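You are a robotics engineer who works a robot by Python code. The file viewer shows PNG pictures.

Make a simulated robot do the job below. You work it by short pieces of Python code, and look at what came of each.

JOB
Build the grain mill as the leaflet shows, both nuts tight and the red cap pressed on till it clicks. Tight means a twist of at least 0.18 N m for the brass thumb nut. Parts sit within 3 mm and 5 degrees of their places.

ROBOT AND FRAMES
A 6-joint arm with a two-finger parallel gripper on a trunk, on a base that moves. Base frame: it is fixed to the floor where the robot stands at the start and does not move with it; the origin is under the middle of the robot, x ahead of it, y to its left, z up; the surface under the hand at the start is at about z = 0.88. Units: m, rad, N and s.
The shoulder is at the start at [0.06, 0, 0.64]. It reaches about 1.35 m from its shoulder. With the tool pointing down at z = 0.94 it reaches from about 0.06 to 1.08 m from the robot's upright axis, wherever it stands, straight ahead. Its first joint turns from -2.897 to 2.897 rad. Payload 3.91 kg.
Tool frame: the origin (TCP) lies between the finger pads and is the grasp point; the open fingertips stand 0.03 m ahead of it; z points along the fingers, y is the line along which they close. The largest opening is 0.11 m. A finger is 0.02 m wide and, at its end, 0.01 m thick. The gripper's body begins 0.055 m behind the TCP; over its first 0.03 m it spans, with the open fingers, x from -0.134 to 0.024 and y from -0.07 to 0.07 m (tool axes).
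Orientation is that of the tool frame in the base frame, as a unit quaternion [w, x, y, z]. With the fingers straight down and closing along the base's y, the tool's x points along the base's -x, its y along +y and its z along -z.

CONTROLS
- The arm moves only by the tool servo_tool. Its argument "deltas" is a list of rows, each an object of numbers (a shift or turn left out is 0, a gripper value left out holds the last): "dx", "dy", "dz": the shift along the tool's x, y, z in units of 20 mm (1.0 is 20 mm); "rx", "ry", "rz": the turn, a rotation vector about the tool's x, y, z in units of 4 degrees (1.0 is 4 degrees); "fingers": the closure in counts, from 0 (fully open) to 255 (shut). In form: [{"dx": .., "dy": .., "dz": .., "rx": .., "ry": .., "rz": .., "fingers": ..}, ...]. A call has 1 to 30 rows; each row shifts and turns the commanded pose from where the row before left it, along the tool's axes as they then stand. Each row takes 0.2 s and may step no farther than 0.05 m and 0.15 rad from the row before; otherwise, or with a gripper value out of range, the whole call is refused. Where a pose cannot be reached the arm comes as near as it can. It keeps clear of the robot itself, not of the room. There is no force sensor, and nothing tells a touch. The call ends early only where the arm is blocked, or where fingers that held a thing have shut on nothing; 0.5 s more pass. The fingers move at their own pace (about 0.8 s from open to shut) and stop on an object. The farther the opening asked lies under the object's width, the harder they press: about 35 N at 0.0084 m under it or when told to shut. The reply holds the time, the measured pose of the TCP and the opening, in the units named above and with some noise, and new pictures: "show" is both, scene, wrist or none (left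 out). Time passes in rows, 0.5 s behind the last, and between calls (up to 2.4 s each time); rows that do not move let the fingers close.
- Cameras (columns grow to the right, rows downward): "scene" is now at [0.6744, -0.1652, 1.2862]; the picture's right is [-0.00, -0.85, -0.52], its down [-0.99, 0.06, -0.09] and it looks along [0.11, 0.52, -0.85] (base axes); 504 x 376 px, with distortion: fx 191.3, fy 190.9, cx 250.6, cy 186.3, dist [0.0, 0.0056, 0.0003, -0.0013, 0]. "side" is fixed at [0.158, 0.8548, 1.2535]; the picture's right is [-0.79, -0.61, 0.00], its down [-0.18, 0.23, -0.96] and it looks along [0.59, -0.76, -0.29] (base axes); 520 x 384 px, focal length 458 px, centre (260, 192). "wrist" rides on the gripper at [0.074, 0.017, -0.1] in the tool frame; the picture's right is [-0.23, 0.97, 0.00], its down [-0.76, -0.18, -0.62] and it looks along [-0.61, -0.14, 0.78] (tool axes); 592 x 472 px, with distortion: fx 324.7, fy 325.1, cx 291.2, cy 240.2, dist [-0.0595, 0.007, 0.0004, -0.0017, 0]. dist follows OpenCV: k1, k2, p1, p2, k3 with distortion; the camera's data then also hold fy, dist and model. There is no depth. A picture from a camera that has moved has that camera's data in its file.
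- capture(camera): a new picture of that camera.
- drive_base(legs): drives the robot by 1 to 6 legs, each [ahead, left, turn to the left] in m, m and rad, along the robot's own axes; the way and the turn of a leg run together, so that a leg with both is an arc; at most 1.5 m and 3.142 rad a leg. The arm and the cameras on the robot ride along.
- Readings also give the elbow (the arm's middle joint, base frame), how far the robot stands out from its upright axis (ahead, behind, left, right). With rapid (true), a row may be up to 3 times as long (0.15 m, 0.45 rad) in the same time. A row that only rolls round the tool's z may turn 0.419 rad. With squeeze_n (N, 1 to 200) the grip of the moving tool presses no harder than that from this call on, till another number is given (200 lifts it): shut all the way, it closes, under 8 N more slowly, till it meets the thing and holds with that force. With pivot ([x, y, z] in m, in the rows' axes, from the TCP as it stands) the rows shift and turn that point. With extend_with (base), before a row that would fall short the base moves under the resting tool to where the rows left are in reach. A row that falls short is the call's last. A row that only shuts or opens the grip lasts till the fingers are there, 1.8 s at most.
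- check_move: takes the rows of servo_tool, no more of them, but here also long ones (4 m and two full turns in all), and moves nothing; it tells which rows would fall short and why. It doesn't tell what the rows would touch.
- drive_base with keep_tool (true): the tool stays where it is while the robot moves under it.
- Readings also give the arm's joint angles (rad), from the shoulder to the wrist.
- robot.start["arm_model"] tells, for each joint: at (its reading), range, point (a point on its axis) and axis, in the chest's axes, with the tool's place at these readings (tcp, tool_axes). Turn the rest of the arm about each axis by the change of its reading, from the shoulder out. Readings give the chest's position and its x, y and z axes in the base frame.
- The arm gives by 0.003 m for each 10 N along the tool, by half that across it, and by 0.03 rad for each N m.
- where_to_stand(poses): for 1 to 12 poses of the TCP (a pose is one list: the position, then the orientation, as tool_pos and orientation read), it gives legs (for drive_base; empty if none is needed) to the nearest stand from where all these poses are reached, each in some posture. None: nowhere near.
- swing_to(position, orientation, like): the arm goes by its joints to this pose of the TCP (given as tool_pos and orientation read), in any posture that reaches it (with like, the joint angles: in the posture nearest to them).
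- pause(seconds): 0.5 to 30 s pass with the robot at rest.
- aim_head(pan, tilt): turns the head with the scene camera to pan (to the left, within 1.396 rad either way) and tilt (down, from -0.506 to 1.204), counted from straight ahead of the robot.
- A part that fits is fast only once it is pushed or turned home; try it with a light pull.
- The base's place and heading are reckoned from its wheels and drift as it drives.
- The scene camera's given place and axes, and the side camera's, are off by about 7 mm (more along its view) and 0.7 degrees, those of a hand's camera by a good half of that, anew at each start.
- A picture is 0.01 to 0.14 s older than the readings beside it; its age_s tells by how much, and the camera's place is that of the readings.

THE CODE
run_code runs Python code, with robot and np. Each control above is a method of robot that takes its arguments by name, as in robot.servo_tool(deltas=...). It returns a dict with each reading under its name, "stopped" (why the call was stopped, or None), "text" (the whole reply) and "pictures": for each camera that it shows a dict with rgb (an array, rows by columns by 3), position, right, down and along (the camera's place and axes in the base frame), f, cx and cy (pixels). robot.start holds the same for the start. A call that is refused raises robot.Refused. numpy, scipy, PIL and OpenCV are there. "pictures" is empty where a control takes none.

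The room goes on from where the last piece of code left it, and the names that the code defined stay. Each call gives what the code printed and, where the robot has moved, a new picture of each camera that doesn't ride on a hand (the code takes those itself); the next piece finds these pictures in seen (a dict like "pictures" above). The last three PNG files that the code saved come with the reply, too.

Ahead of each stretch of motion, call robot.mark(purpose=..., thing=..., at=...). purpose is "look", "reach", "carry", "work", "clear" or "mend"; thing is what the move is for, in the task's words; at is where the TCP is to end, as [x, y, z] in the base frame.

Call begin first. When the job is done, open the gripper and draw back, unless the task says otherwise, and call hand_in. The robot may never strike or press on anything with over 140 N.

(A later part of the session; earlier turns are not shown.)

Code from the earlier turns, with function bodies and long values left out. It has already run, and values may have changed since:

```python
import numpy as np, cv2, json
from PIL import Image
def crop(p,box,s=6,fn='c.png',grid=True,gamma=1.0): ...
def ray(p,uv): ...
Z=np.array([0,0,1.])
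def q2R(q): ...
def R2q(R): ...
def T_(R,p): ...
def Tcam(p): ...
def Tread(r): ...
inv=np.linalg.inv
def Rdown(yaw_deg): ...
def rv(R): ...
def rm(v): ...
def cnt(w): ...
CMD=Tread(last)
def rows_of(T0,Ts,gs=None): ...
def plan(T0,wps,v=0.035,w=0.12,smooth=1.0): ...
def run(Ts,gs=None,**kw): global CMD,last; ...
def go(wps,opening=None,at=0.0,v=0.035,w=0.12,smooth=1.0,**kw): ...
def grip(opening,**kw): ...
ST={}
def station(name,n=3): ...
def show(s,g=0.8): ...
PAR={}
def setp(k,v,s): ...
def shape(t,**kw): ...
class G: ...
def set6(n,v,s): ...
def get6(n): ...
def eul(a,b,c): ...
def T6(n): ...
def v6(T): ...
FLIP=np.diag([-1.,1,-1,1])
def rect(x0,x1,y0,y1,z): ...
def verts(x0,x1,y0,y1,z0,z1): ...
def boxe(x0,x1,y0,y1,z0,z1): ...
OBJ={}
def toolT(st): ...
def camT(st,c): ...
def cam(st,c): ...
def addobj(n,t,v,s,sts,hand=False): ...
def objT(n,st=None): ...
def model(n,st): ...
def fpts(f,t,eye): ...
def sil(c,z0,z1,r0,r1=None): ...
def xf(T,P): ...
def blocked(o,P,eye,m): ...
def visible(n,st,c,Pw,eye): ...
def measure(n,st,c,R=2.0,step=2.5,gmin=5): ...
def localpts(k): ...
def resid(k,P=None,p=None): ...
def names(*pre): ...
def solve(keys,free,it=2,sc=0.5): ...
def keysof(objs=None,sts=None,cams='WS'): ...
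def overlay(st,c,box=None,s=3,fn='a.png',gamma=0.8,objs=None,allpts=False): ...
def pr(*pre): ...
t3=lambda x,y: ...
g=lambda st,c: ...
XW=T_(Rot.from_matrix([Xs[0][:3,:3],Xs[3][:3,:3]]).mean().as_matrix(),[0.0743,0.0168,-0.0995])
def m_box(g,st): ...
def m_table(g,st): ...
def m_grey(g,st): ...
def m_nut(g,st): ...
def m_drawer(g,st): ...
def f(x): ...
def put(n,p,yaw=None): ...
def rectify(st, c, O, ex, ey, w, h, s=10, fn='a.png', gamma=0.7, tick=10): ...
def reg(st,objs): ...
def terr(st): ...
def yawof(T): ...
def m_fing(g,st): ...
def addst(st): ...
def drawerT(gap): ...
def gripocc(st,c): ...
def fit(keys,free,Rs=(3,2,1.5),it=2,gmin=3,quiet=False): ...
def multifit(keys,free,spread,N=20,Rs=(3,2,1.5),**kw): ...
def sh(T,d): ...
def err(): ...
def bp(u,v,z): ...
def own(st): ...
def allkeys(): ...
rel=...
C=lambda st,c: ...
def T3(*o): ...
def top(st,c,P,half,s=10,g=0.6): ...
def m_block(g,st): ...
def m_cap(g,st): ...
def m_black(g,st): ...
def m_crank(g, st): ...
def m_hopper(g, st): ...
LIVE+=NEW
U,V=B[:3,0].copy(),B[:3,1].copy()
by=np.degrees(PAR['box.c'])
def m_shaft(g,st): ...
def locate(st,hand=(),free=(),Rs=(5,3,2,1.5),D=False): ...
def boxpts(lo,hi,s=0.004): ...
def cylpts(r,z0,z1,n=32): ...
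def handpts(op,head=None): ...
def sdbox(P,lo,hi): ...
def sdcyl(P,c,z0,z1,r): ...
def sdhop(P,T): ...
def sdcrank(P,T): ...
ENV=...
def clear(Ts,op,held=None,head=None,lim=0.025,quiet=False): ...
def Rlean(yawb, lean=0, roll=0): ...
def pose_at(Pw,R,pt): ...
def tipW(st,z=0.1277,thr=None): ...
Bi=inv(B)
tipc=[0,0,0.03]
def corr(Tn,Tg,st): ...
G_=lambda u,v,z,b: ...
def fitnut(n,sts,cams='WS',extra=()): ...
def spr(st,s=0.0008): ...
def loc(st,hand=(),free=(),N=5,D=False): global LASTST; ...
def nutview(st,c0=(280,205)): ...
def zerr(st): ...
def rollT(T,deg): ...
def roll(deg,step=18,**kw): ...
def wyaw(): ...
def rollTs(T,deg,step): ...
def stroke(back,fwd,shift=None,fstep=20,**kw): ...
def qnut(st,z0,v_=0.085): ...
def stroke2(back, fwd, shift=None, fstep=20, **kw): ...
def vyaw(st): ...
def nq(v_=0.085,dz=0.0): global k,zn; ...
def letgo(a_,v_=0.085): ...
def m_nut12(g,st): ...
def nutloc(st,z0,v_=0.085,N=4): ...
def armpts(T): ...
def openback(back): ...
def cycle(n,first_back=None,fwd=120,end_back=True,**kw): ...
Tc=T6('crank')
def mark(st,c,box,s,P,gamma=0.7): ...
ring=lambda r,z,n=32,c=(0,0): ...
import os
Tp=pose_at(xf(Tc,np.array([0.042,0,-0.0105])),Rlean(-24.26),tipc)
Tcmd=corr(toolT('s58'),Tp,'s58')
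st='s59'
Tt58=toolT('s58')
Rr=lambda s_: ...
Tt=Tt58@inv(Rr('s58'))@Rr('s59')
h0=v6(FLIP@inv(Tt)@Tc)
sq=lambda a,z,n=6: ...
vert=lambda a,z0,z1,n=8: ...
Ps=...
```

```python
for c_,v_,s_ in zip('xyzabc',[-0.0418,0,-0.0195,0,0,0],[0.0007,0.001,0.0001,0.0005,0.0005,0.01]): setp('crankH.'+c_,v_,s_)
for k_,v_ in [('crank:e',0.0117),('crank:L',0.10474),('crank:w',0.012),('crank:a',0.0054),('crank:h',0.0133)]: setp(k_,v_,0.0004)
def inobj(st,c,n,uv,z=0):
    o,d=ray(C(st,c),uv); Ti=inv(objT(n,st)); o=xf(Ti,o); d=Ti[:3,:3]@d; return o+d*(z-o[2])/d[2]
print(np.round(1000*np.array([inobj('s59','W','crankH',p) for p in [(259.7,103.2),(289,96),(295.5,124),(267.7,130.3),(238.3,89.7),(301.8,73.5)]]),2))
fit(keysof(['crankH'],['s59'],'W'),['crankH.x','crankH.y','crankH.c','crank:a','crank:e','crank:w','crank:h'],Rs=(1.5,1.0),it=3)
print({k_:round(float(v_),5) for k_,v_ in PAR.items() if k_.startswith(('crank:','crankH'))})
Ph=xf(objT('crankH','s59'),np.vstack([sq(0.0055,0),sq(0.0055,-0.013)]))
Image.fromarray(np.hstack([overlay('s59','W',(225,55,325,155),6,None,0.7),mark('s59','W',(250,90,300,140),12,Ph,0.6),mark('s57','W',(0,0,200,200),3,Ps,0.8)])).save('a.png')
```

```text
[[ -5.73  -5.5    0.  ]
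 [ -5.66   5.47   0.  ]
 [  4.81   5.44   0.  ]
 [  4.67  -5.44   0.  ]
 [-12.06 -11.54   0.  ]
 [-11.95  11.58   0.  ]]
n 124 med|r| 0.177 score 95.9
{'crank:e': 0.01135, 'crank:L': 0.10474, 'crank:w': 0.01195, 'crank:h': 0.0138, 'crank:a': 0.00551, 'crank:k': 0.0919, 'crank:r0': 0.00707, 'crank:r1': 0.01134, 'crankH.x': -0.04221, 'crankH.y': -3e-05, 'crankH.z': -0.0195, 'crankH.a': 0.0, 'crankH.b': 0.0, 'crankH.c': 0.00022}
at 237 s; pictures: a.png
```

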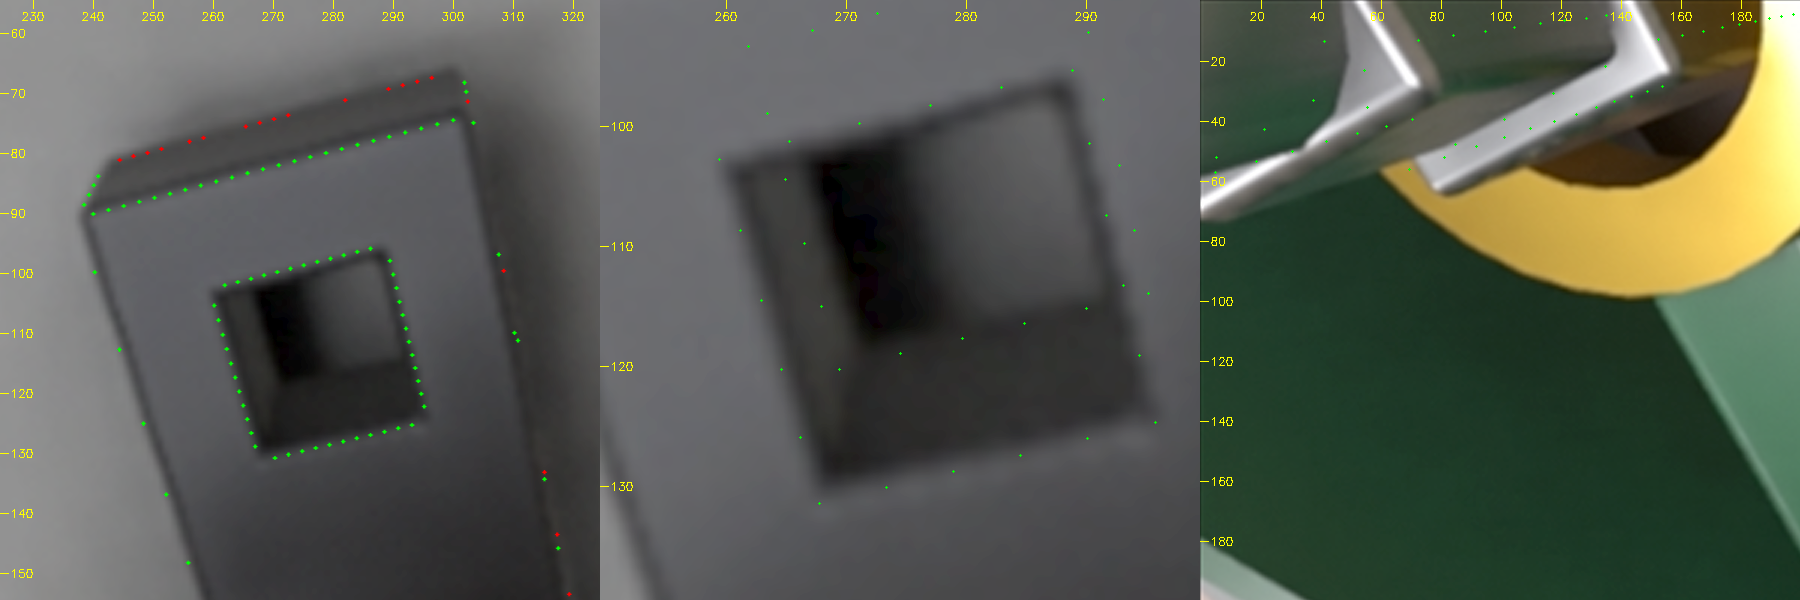

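```python
setp('crank:h',0.0133,0.0002)
H=inv(toolT('s59'))@objT('crankH','s59')
held=xf(H,np.vstack([boxpts((-0.012,-0.012,-0.0135),(0.105,0.012,0),0.004),cylpts(0.012,0,0.046)+[0.092,0,0]]))
crankat=lambda u,v,z,yw:T_(rm([0,0,np.radians(by+yw)]),bp(u,v,z))@inv(H)
offc=np.array([-0.0008,-0.0018,0.0008])
w1=sh(CMD,0.06*Z)
w2=pose_at(bp(0.055,0.23,0.10),Rlean(-45),tipc)
w3=crankat(0.025,0.15,0.162,-70)
w4=sh(crankat(0.0015,0.012,0.158,-90),-offc)
w5=sh(crankat(0.0005,0.0,0.1475,-90),-offc)
wps=[w1,w2,w3,w4,w5]; vs=[0.03,0.04,0.04,0.035,0.012]
path=plan(CMD,wps,vs)
res=clear([sh(T,offc) for T in path],0.024,held=held,lim=0.03)
if min(d for d,i in res.values())>0.004:
    robot.mark(purpose="carry",thing="crank",at=crankat(0.0005,0,0.1156,-90)[:3,3].tolist())
    go(wps,v=vs)
    st='s60'; k=61; s=loc(st,hand=['crankH'])
    rel(objT('crankH',st))
    overlay(st,'S',(0,0,504,376),2,'a.png',0.7); overlay(st,'W',(0,0,592,472),2,'b.png',0.6)
    Image.fromarray(np.hstack([overlay(st,'W',(225,55,325,155),6,None,0.7),mark(st,'W',(250,85,300,135),12,Ps,0.8),overlay(st,'D',(270,85,345,160),8,None,0.7)])).save('c.png')
```

```text
held-shaft 6.0@17; held-table 8.2@0; fing-table 11.2@0; fing-shaft 19.7@14 of 18
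t 242.1 pos [0.6501 0.0965 1.1247] yaw -73.33 err mm [-0.8 -3.3  0.8] mrad [-3.2  2.4 -0.9] open 0.0231 stopped None
s60 W->S [0.0152 0.0641 0.1402] [ 0.0366 -1.5501  2.4655]
scores [453.2 443.7 402.8 401.2 336. ]
n 629 med|r| 0.220 score 455.5
s60 vision-cmd mm [-0.41 -2.39  0.45] mrad [-2.2  3.1  0.1] | read-cmd [-0.8 -3.3  0.8]
rel mm [  0.63  -0.7  147.1 ] deg [ -0.2   -0.07 -90.  ]
at 242 s; pictures: scene, side, a.png, b.png, c.png
```

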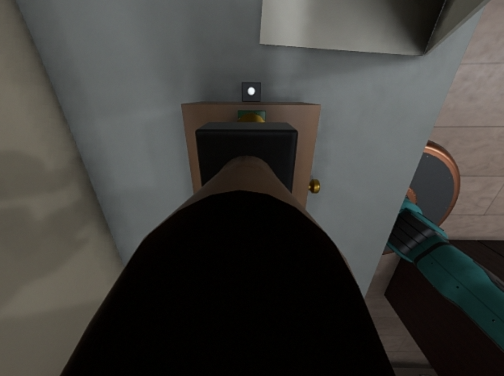

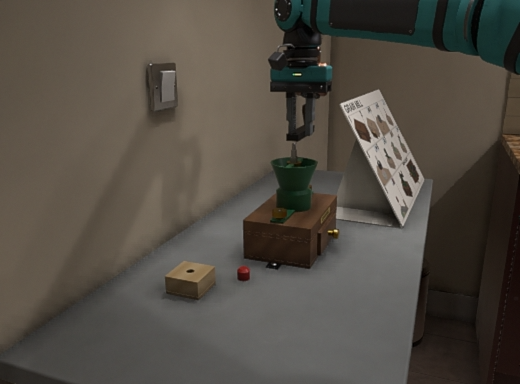

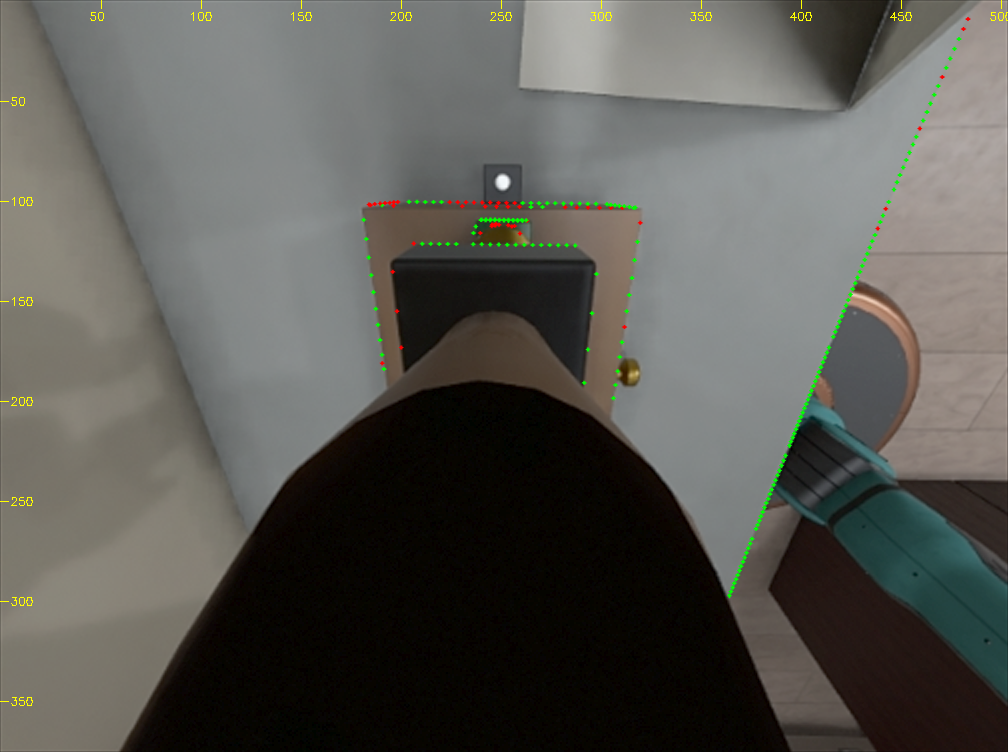

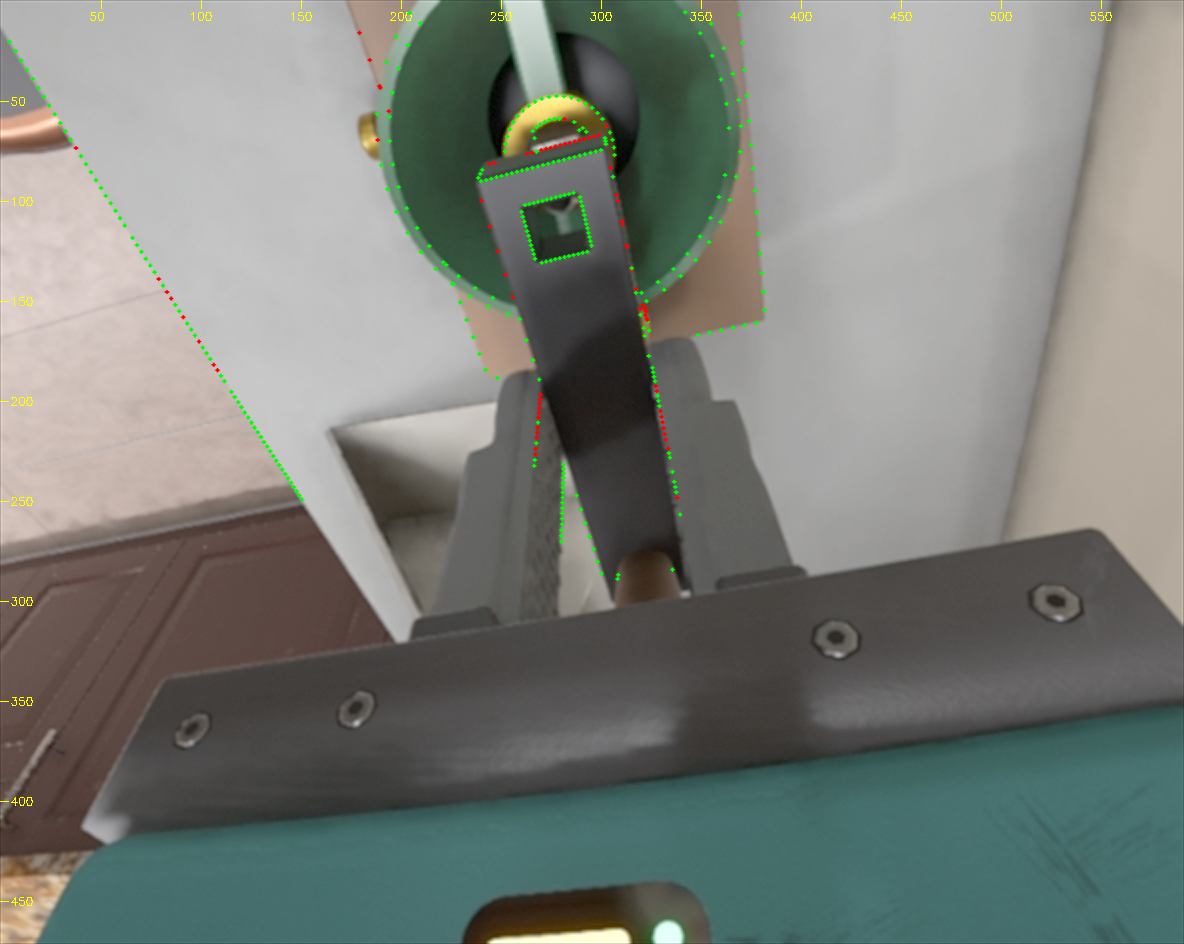

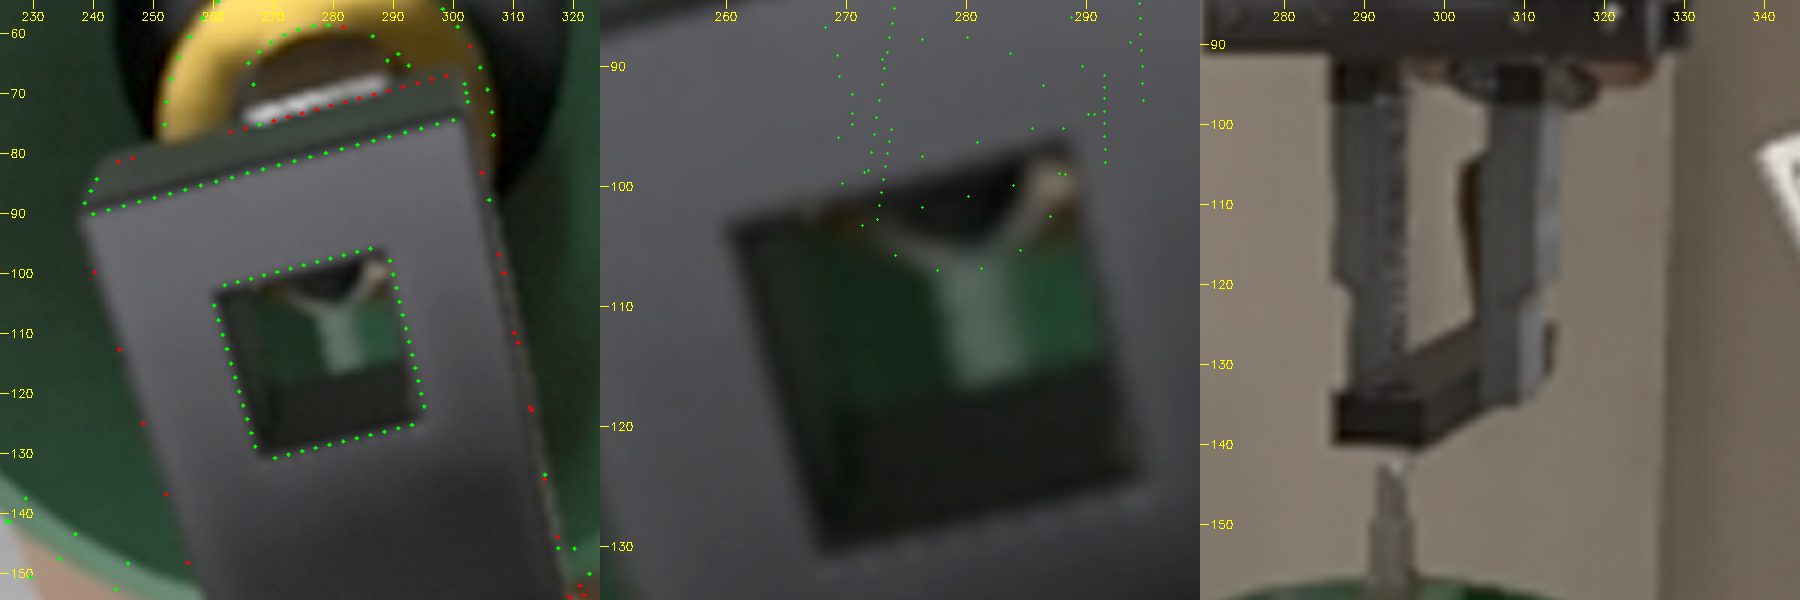

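```python
Tg=lambda z:T_(rm([0,0,np.radians(by-90)]),bp(0.0004,-0.0001,z))
Tn=objT('crankH','s60')
d=Tg(0.1471)[:3,3]-Tn[:3,3]
go([sh(CMD,d-0.004*Z),sh(CMD,d-0.0216*Z)],v=0.005)
st='s61'; k=62; s=loc(st,hand=['crankH'])
rel(objT('crankH',st))
Image.fromarray(np.hstack([overlay(st,'W',(225,55,325,155),6,None,0.7),mark(st,'W',(250,85,300,135),12,Ps,0.8),overlay(st,'D',(270,95,345,170),8,None,0.7)])).save('c.png')
```

```text
t 243.6 pos [0.6499 0.0982 1.1043] yaw -73.33 err mm [-0.6 -2.1  2. ] mrad [-3.2  2.4 -0.9] open 0.0231 stopped None
s61 W->S [0.0149 0.0646 0.1398] [ 0.0364 -1.5519  2.4663]
scores [361.4 317.3 315.4 312.2 297.4]
n 527 med|r| 0.257 score 348.0
s61 vision-cmd mm [-1.08 -1.52  2.01] mrad [-1.9  3.3  0.2] | read-cmd [-0.6 -2.1  2. ]
rel mm [  0.01   0.93 127.08] deg [ -0.21  -0.05 -89.99]
at 244 s; pictures: scene, side, c.png
```

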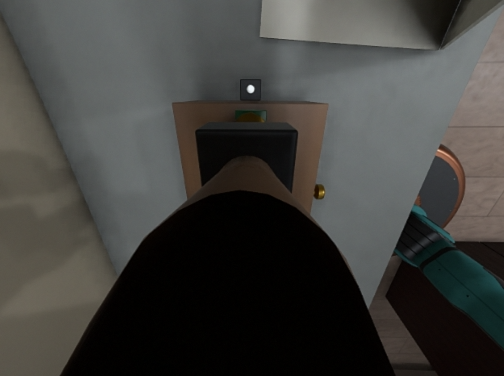

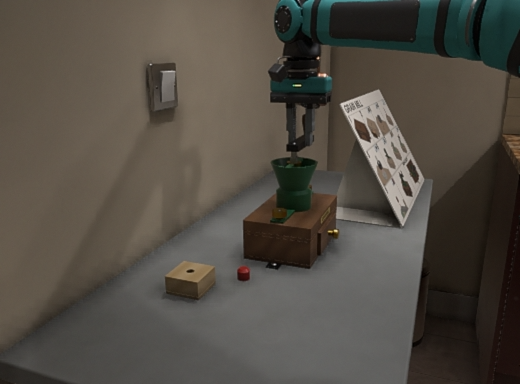

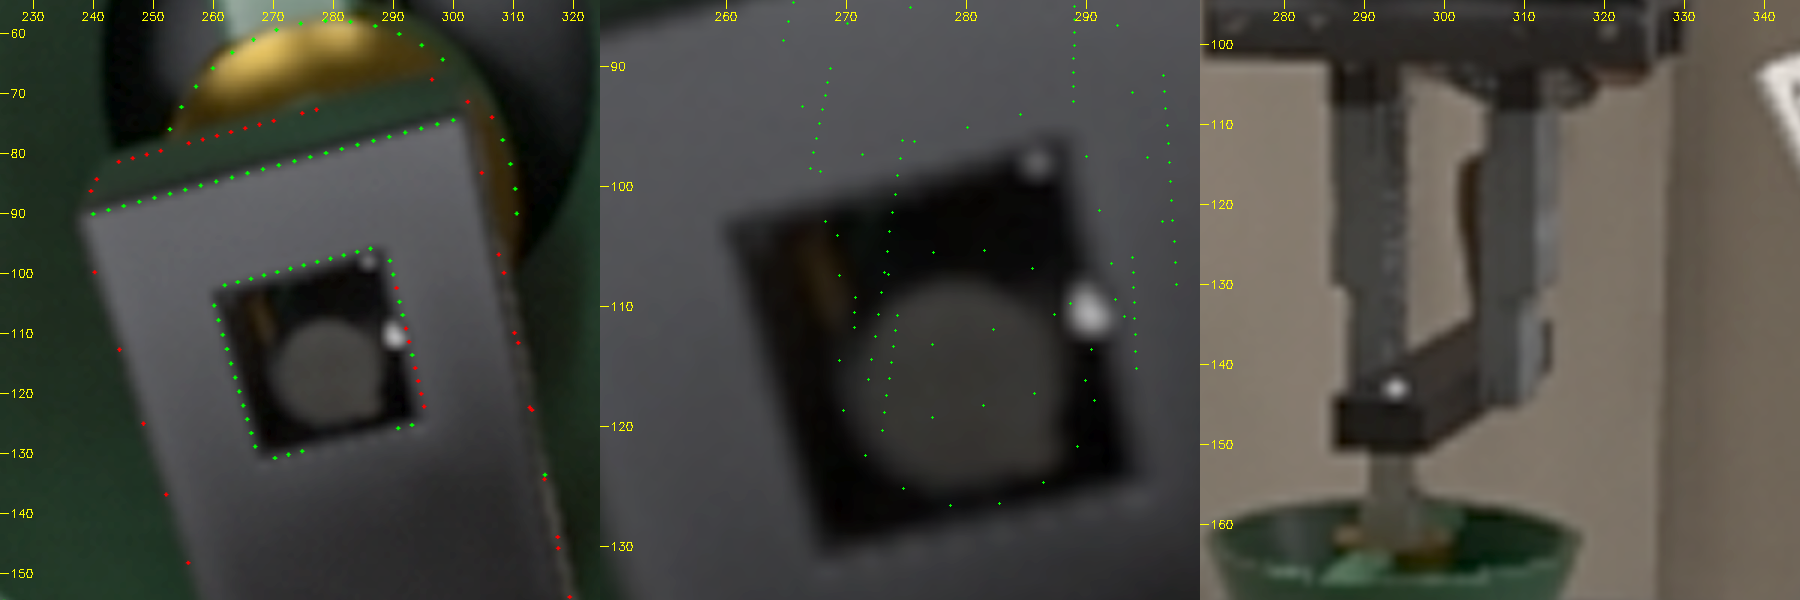

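```python
print(np.round(1000*inobj('s61','W','crankH',(279,116.7),0.0007),2))
d=-0.0010*V+0.0002*U
go([sh(CMD,d-0.001*Z),sh(CMD,d-0.0128*Z)],v=[0.0015,0.003])
st='s62'; k=63; s=loc(st,hand=['crankH'])
rel(objT('crankH',st))
Pc=xf(Tg(0.1156),np.array([(x,y,z) for x in np.linspace(-0.012,0.1045,12) for y in (-0.012,0.012) for z in (0,-0.0133)]))
Image.fromarray(np.hstack([overlay(st,'W',(225,55,325,155),6,None,0.7),mark(st,'W',(250,95,300,145),12,Ps,0.8),mark(st,'D',(270,95,345,170),8,Pc,0.7)])).save('c.png')
```

```text
[0.88 0.18 0.7 ]
t 245.0 pos [0.6496 0.0977 1.092 ] yaw -73.33 err mm [-1.4 -1.7  2.5] mrad [-0.4  2.8 -0.9] open 0.0231 stopped None
s62 W->S [0.0159 0.0655 0.1382] [ 0.0388 -1.5532  2.4652]
scores [339.8 329.7 320.4 306.2 290.6]
n 503 med|r| 0.217 score 345.1
s62 vision-cmd mm [-1.23 -1.75  2.16] mrad [-1.4  3.1  0.6] | read-cmd [-1.4 -1.7  2.5]
rel mm [ -0.01  -0.24 114.45] deg [ -0.19  -0.02 -89.97]
at 245 s; pictures: scene, side, c.png
```

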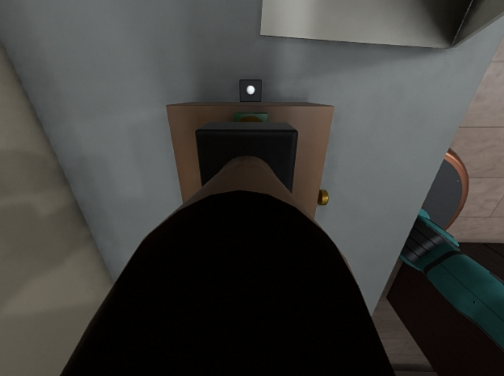

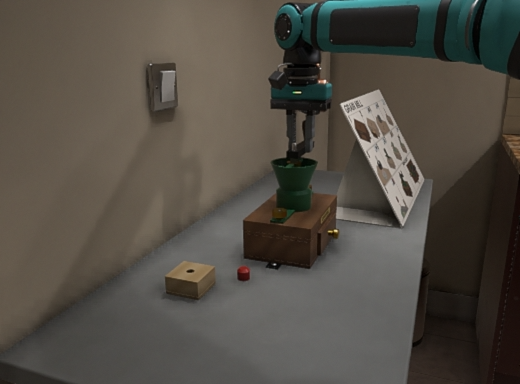

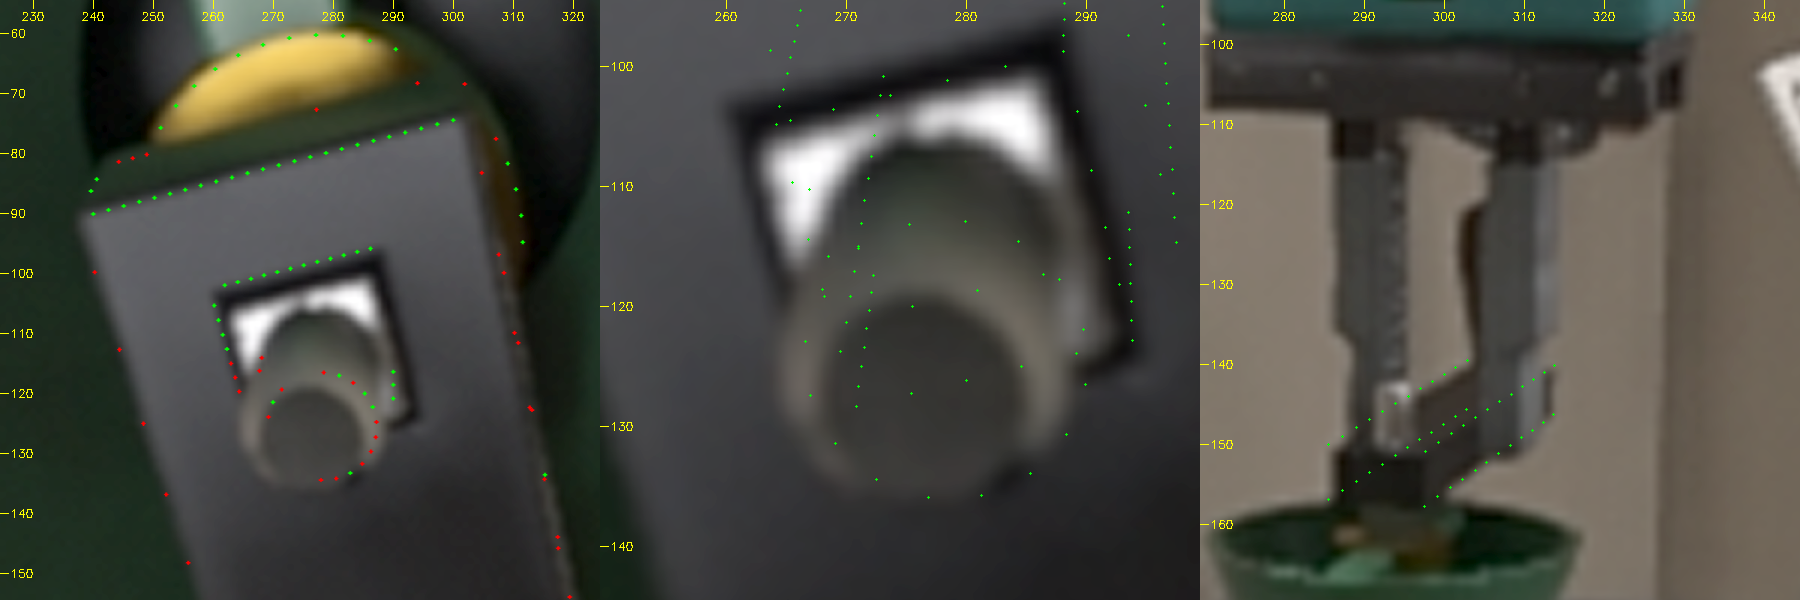

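```python
run([sh(CMD,-0.001*Z),sh(CMD,-0.002*Z)])
st='s63'; k=64; s=loc(st,hand=['crankH'])
rel(objT('crankH',st))
Image.fromarray(np.hstack([overlay(st,'W',(225,55,325,155),6,None,0.7),mark(st,'W',(250,95,300,145),12,Ps,0.8),mark(st,'D',(270,95,345,170),8,Pc,0.7)])).save('c.png')
```

```text
t 245.5 pos [0.6493 0.0978 1.0917] yaw -73.33 err mm [-1.7 -1.6  4.2] mrad [ 2.8  0.4 -0.9] open 0.0231 stopped None
s63 W->S [0.0143 0.0638 0.14  ] [ 0.0374 -1.5523  2.4665]
scores [364.3 301.8 290.7 280.  278.3]
n 552 med|r| 0.265 score 365.3
s63 vision-cmd mm [-1.64 -1.81  3.88] mrad [ 5.6  2.3 -2.9] | read-cmd [-1.7 -1.6  4.2]
rel mm [ -0.22  -0.05 114.44] deg [ -0.04   0.35 -90.17]
at 246 s; pictures: scene, side, c.png
```

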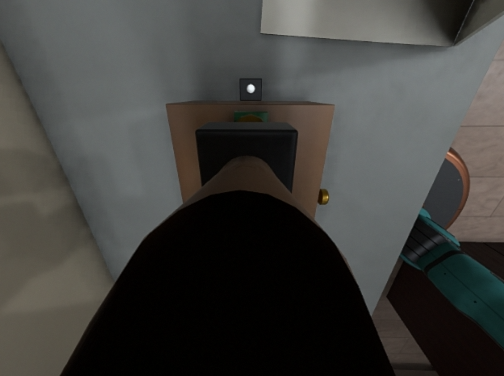

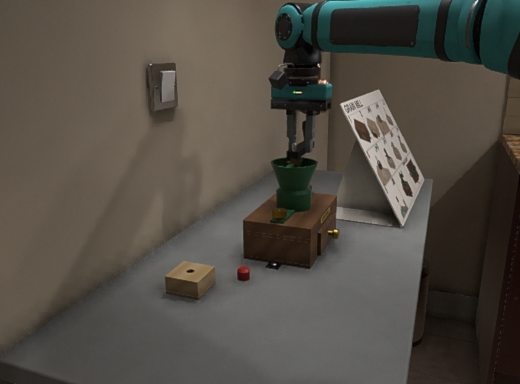

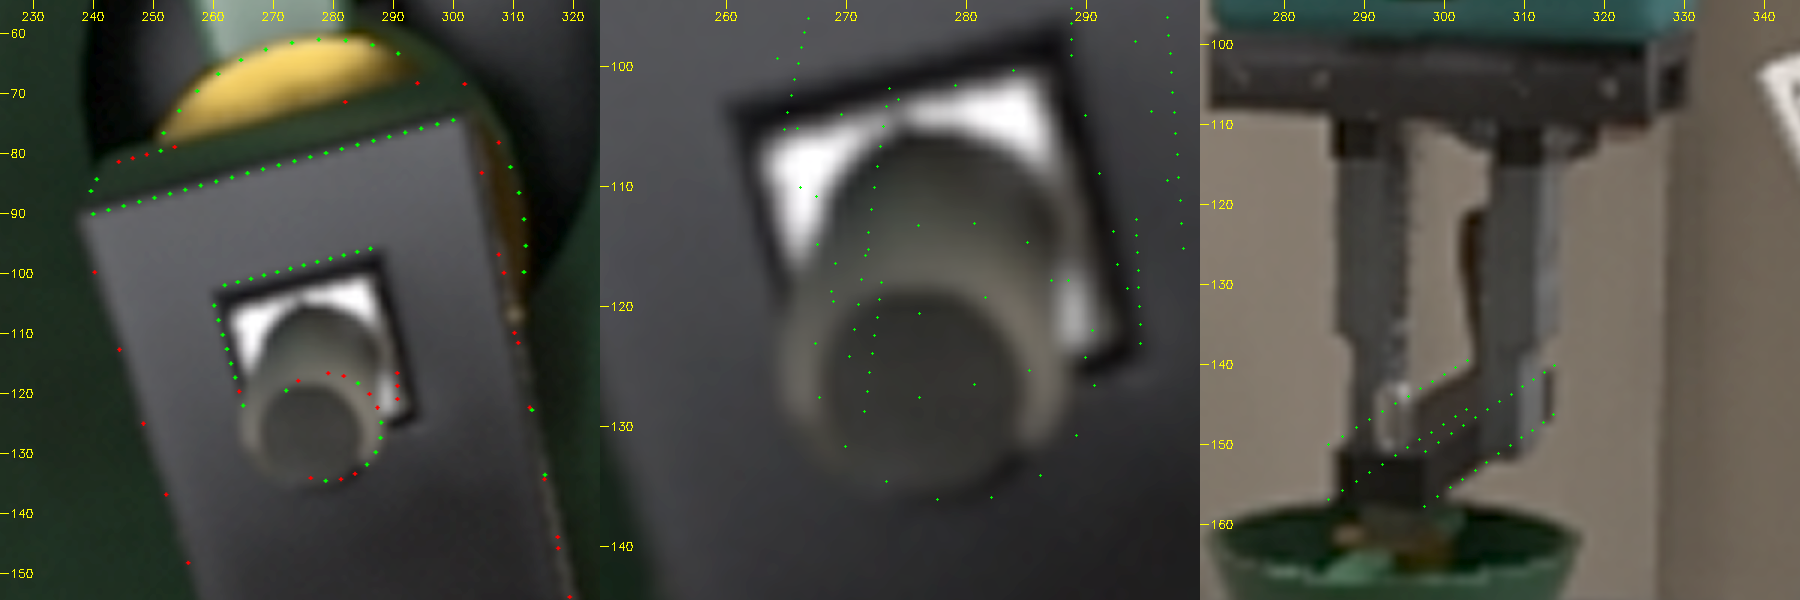

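```python
robot.mark(purpose="clear",thing="crank",at=sh(CMD,0.06*Z)[:3,3].tolist())
grip(0.036)
st='s64'; k=65
keep={k_:PAR[k_] for k_ in PAR if k_.startswith('crank:')}
addobj('crank2','crank',list(v6(Tg(0.1144))),[0.001,0.001,0.001,0.02,0.02,0.02],[])
for k_,v_ in keep.items(): setp(k_,v_,0.0002)
LIVE.append('crank2'); s=loc(st,free=['crank2'])
rel(T6('crank2'))
Image.fromarray(np.hstack([overlay(st,'W',(200,40,400,320),2,None,0.7),overlay(st,'S',(140,60,360,340),2,None,0.7),mark(st,'W',(250,95,306,151),10,Ps,0.8),mark(st,'D',(270,100,340,170),8,Pc,0.7)])).save('c.png')
```

```text
t 246.3 pos [0.6507 0.0977 1.0884] yaw -73.33 err mm [-0.3 -1.7  0.9] mrad [-3.2  2.4 -0.9] open 0.0361 stopped None
s64 W->S [0.0156 0.0649 0.1401] [ 0.0379 -1.5526  2.4665]
scores [417.5 415.8 415.7 415.5 371.8]
n 652 med|r| 0.247 score 417.7
s64 vision-cmd mm [-0.83 -1.23  0.54] mrad [-2.6  1.3 -0.6] | read-cmd [-0.3 -1.7  0.9]
rel mm [  0.05   0.11 112.85] deg [ -0.88   5.34 -89.71]
at 246 s; pictures: scene, side, c.png
```

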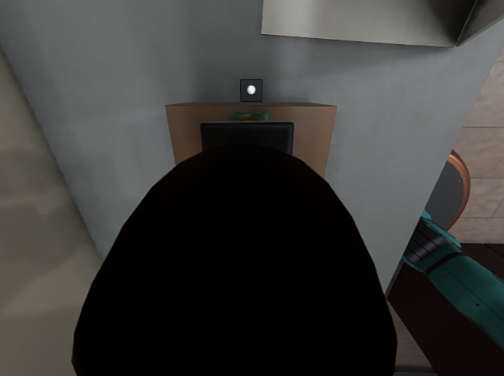

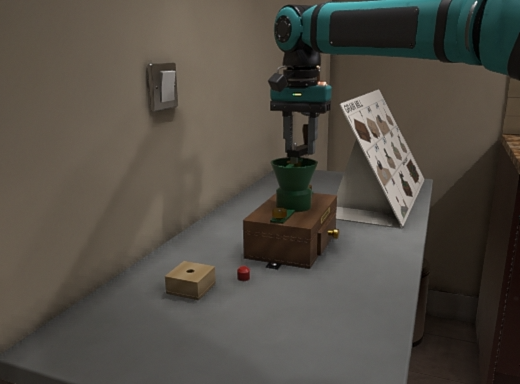

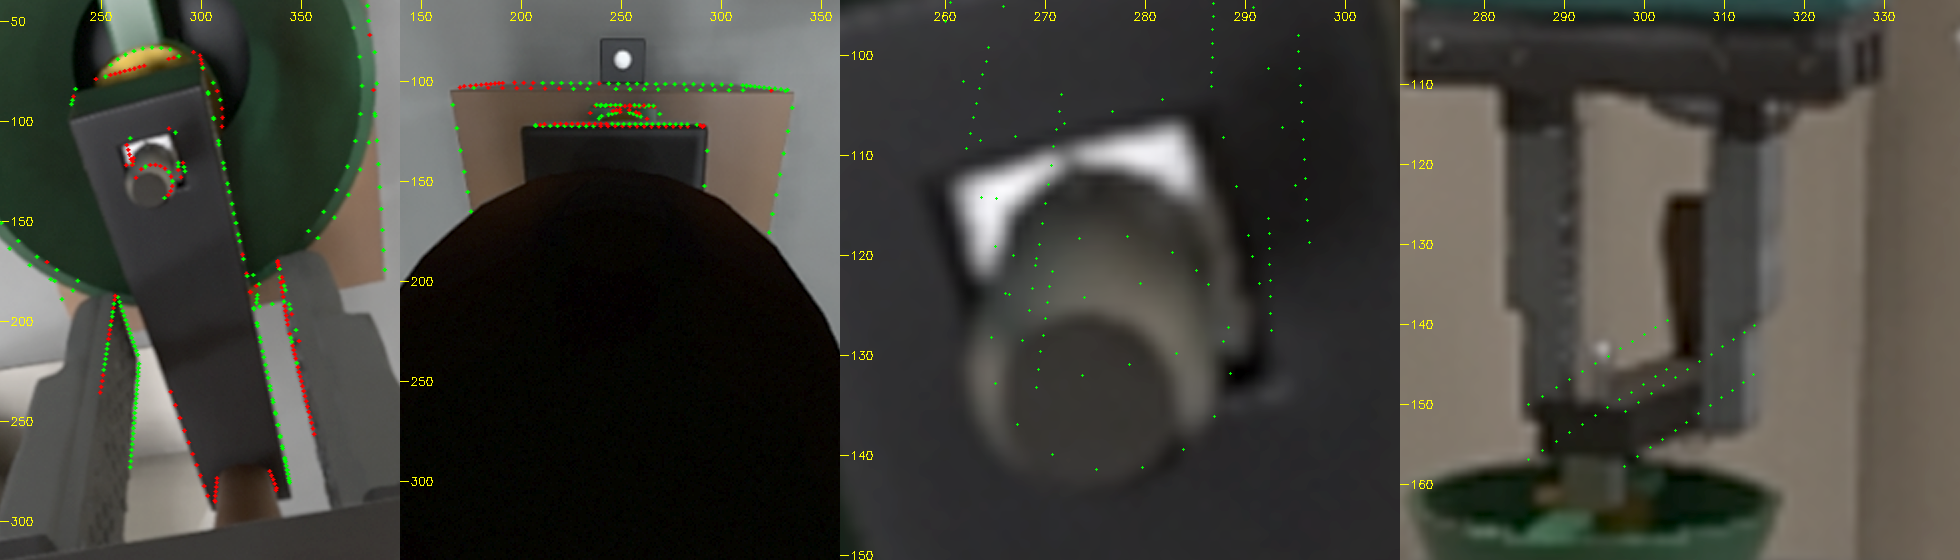

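```python
def crk(z,b,v=0.0,u=0.0,yw=-90,a=0): return T_(rm([0,0,np.radians(by+yw)])@rm([0,np.radians(b),0])@rm([np.radians(a),0,0]),bp(u,v,z))
Pm=np.vstack([np.array([(x,y,z) for x in np.linspace(-0.0116,0.1045,14) for y in (-0.0119,0.0119) for z in (0,-0.0133)]),sq(0.0054,0,4),ring(0.0115,0.038,16,c=(0.0922,0)),ring(0.008,0.045,16,c=(0.0922,0)),ring(0.007,0.0,16,c=(0.0922,0))])
for c_,v_,s_ in zip('xyzabc',v6(crk(0.115,5,-0.001)),[0.001,0.001,0.0003,0.02,0.02,0.02]): setp('crank2.'+c_,v_,s_)
multifit(keysof(['crank2'],['s64'],'WS')+[('crank2','s64','D')],names('crank2'),{'crank2.x':0.0007,'crank2.y':0.0007},N=5,Rs=(4,2.5,1.5),gmin=3)
rel(T6('crank2'))
Pq=xf(T6('crank2'),Pm); st='s64'
Image.fromarray(np.hstack([mark(st,'W',(200,40,400,320),3,Pq,0.5),mark(st,'S',(140,60,360,340),3,Pq,0.5),mark(st,'D',(275,100,325,170),12,Pq,0.6)])).save('c.png')
```

```text
scores [161.8 155.7 153.4 144.1 114.6]
n 230 med|r| 0.315 score 161.7
rel mm [  0.02  -0.67 116.99] deg [ -0.39   6.85 -89.71]
at 246 s; pictures: c.png
```

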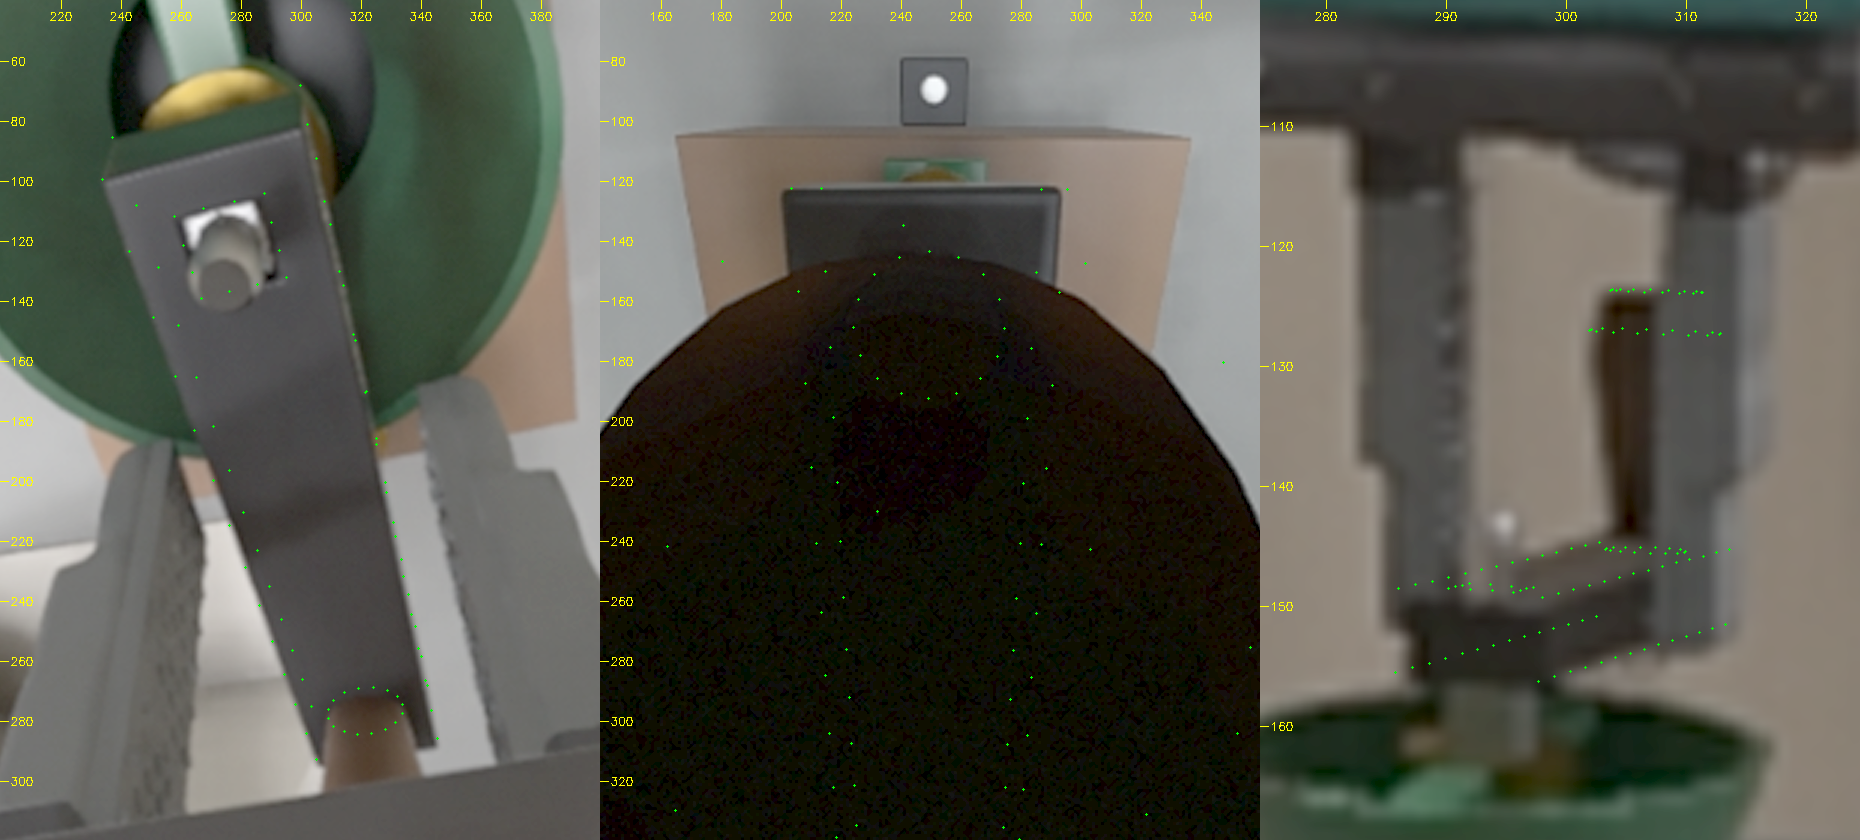

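```python
Tk2=crk(0.1155,6.8,-0.0015)
ENV['crank']=lambda P:sdcrank(P,Bi@Tk2)
for c_,v_,s_ in zip('xyzabc',v6(Tk2),[0.001,0.001,0.0005,0.02,0.02,0.02]): setp('crank2.'+c_,v_,s_)
Tcap=T6('cap'); rel(Tcap)
Tp=pose_at(Tcap[:3,3]-0.0145*Z,Rlean(0),tipc)
w1=sh(CMD,0.05*Z)
w2=pose_at(bp(0.015,0.06,0.150),Rlean(-55),tipc)
w3=pose_at(bp(0.030,0.165,0.085),Rlean(-10),tipc)
w4=sh(Tp,0.10*Z-offc); w5=sh(Tp,0.035*Z-offc)
wps=[w1,w2,w3,w4,w5]; vs=[0.025,0.04,0.04,0.04,0.03]
path=plan(CMD,wps,vs)
res=clear([sh(T,offc) for T in path],0.036,lim=0.035)
if min(d for d,i in res.values())>0.004:
    go([w1] if 0 else wps,v=vs) if robot.mark(purpose="reach",thing="red cap",at=Tp[:3,3].tolist()) is not False else None
    st='s65'; k=66; s=loc(st,free=['cap']); rel(T6('cap'))
    overlay(st,'S',(0,0,504,376),2,'a.png',0.7); overlay(st,'W',(0,0,592,472),2,'b.png',0.6)
    Image.fromarray(mark(st,'D',(265,110,335,180),12,xf(Tk2,Pm),0.6)).save('c.png')
```

```text
rel mm [ 33.03 177.45 -57.72] deg [  0.     0.   -16.74]
fing-crank 5.5@0; fing-hopper 16.2@0; fing-cap 21.5@19; fing-shaft 22.8@5; head-leaf 26.0@0; head-crank 26.9@0; fing-block 28.3@19 of 20
t 251.3 pos [0.6198 0.3182 0.9506] yaw 16.44 err mm [ 1.  -1.4  0.9] mrad [-2.3  1.7 -5.2] open 0.0361 stopped None
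s65 W->S [0.0148 0.0664 0.1403] [ 0.0382 -1.553   2.4654]
scores [527.7 527.4 527.4 527.4 510.4]
n 783 med|r| 0.169 score 527.7
s65 vision-cmd mm [-0.75 -1.01  0.63] mrad [-1.   0.4 -2.2] | read-cmd [ 1.  -1.4  0.9]
rel mm [ 33.15 177.47 -57.57] deg [  0.     0.   -16.74]
at 251 s; pictures: scene, side, a.png, b.png, c.png
```

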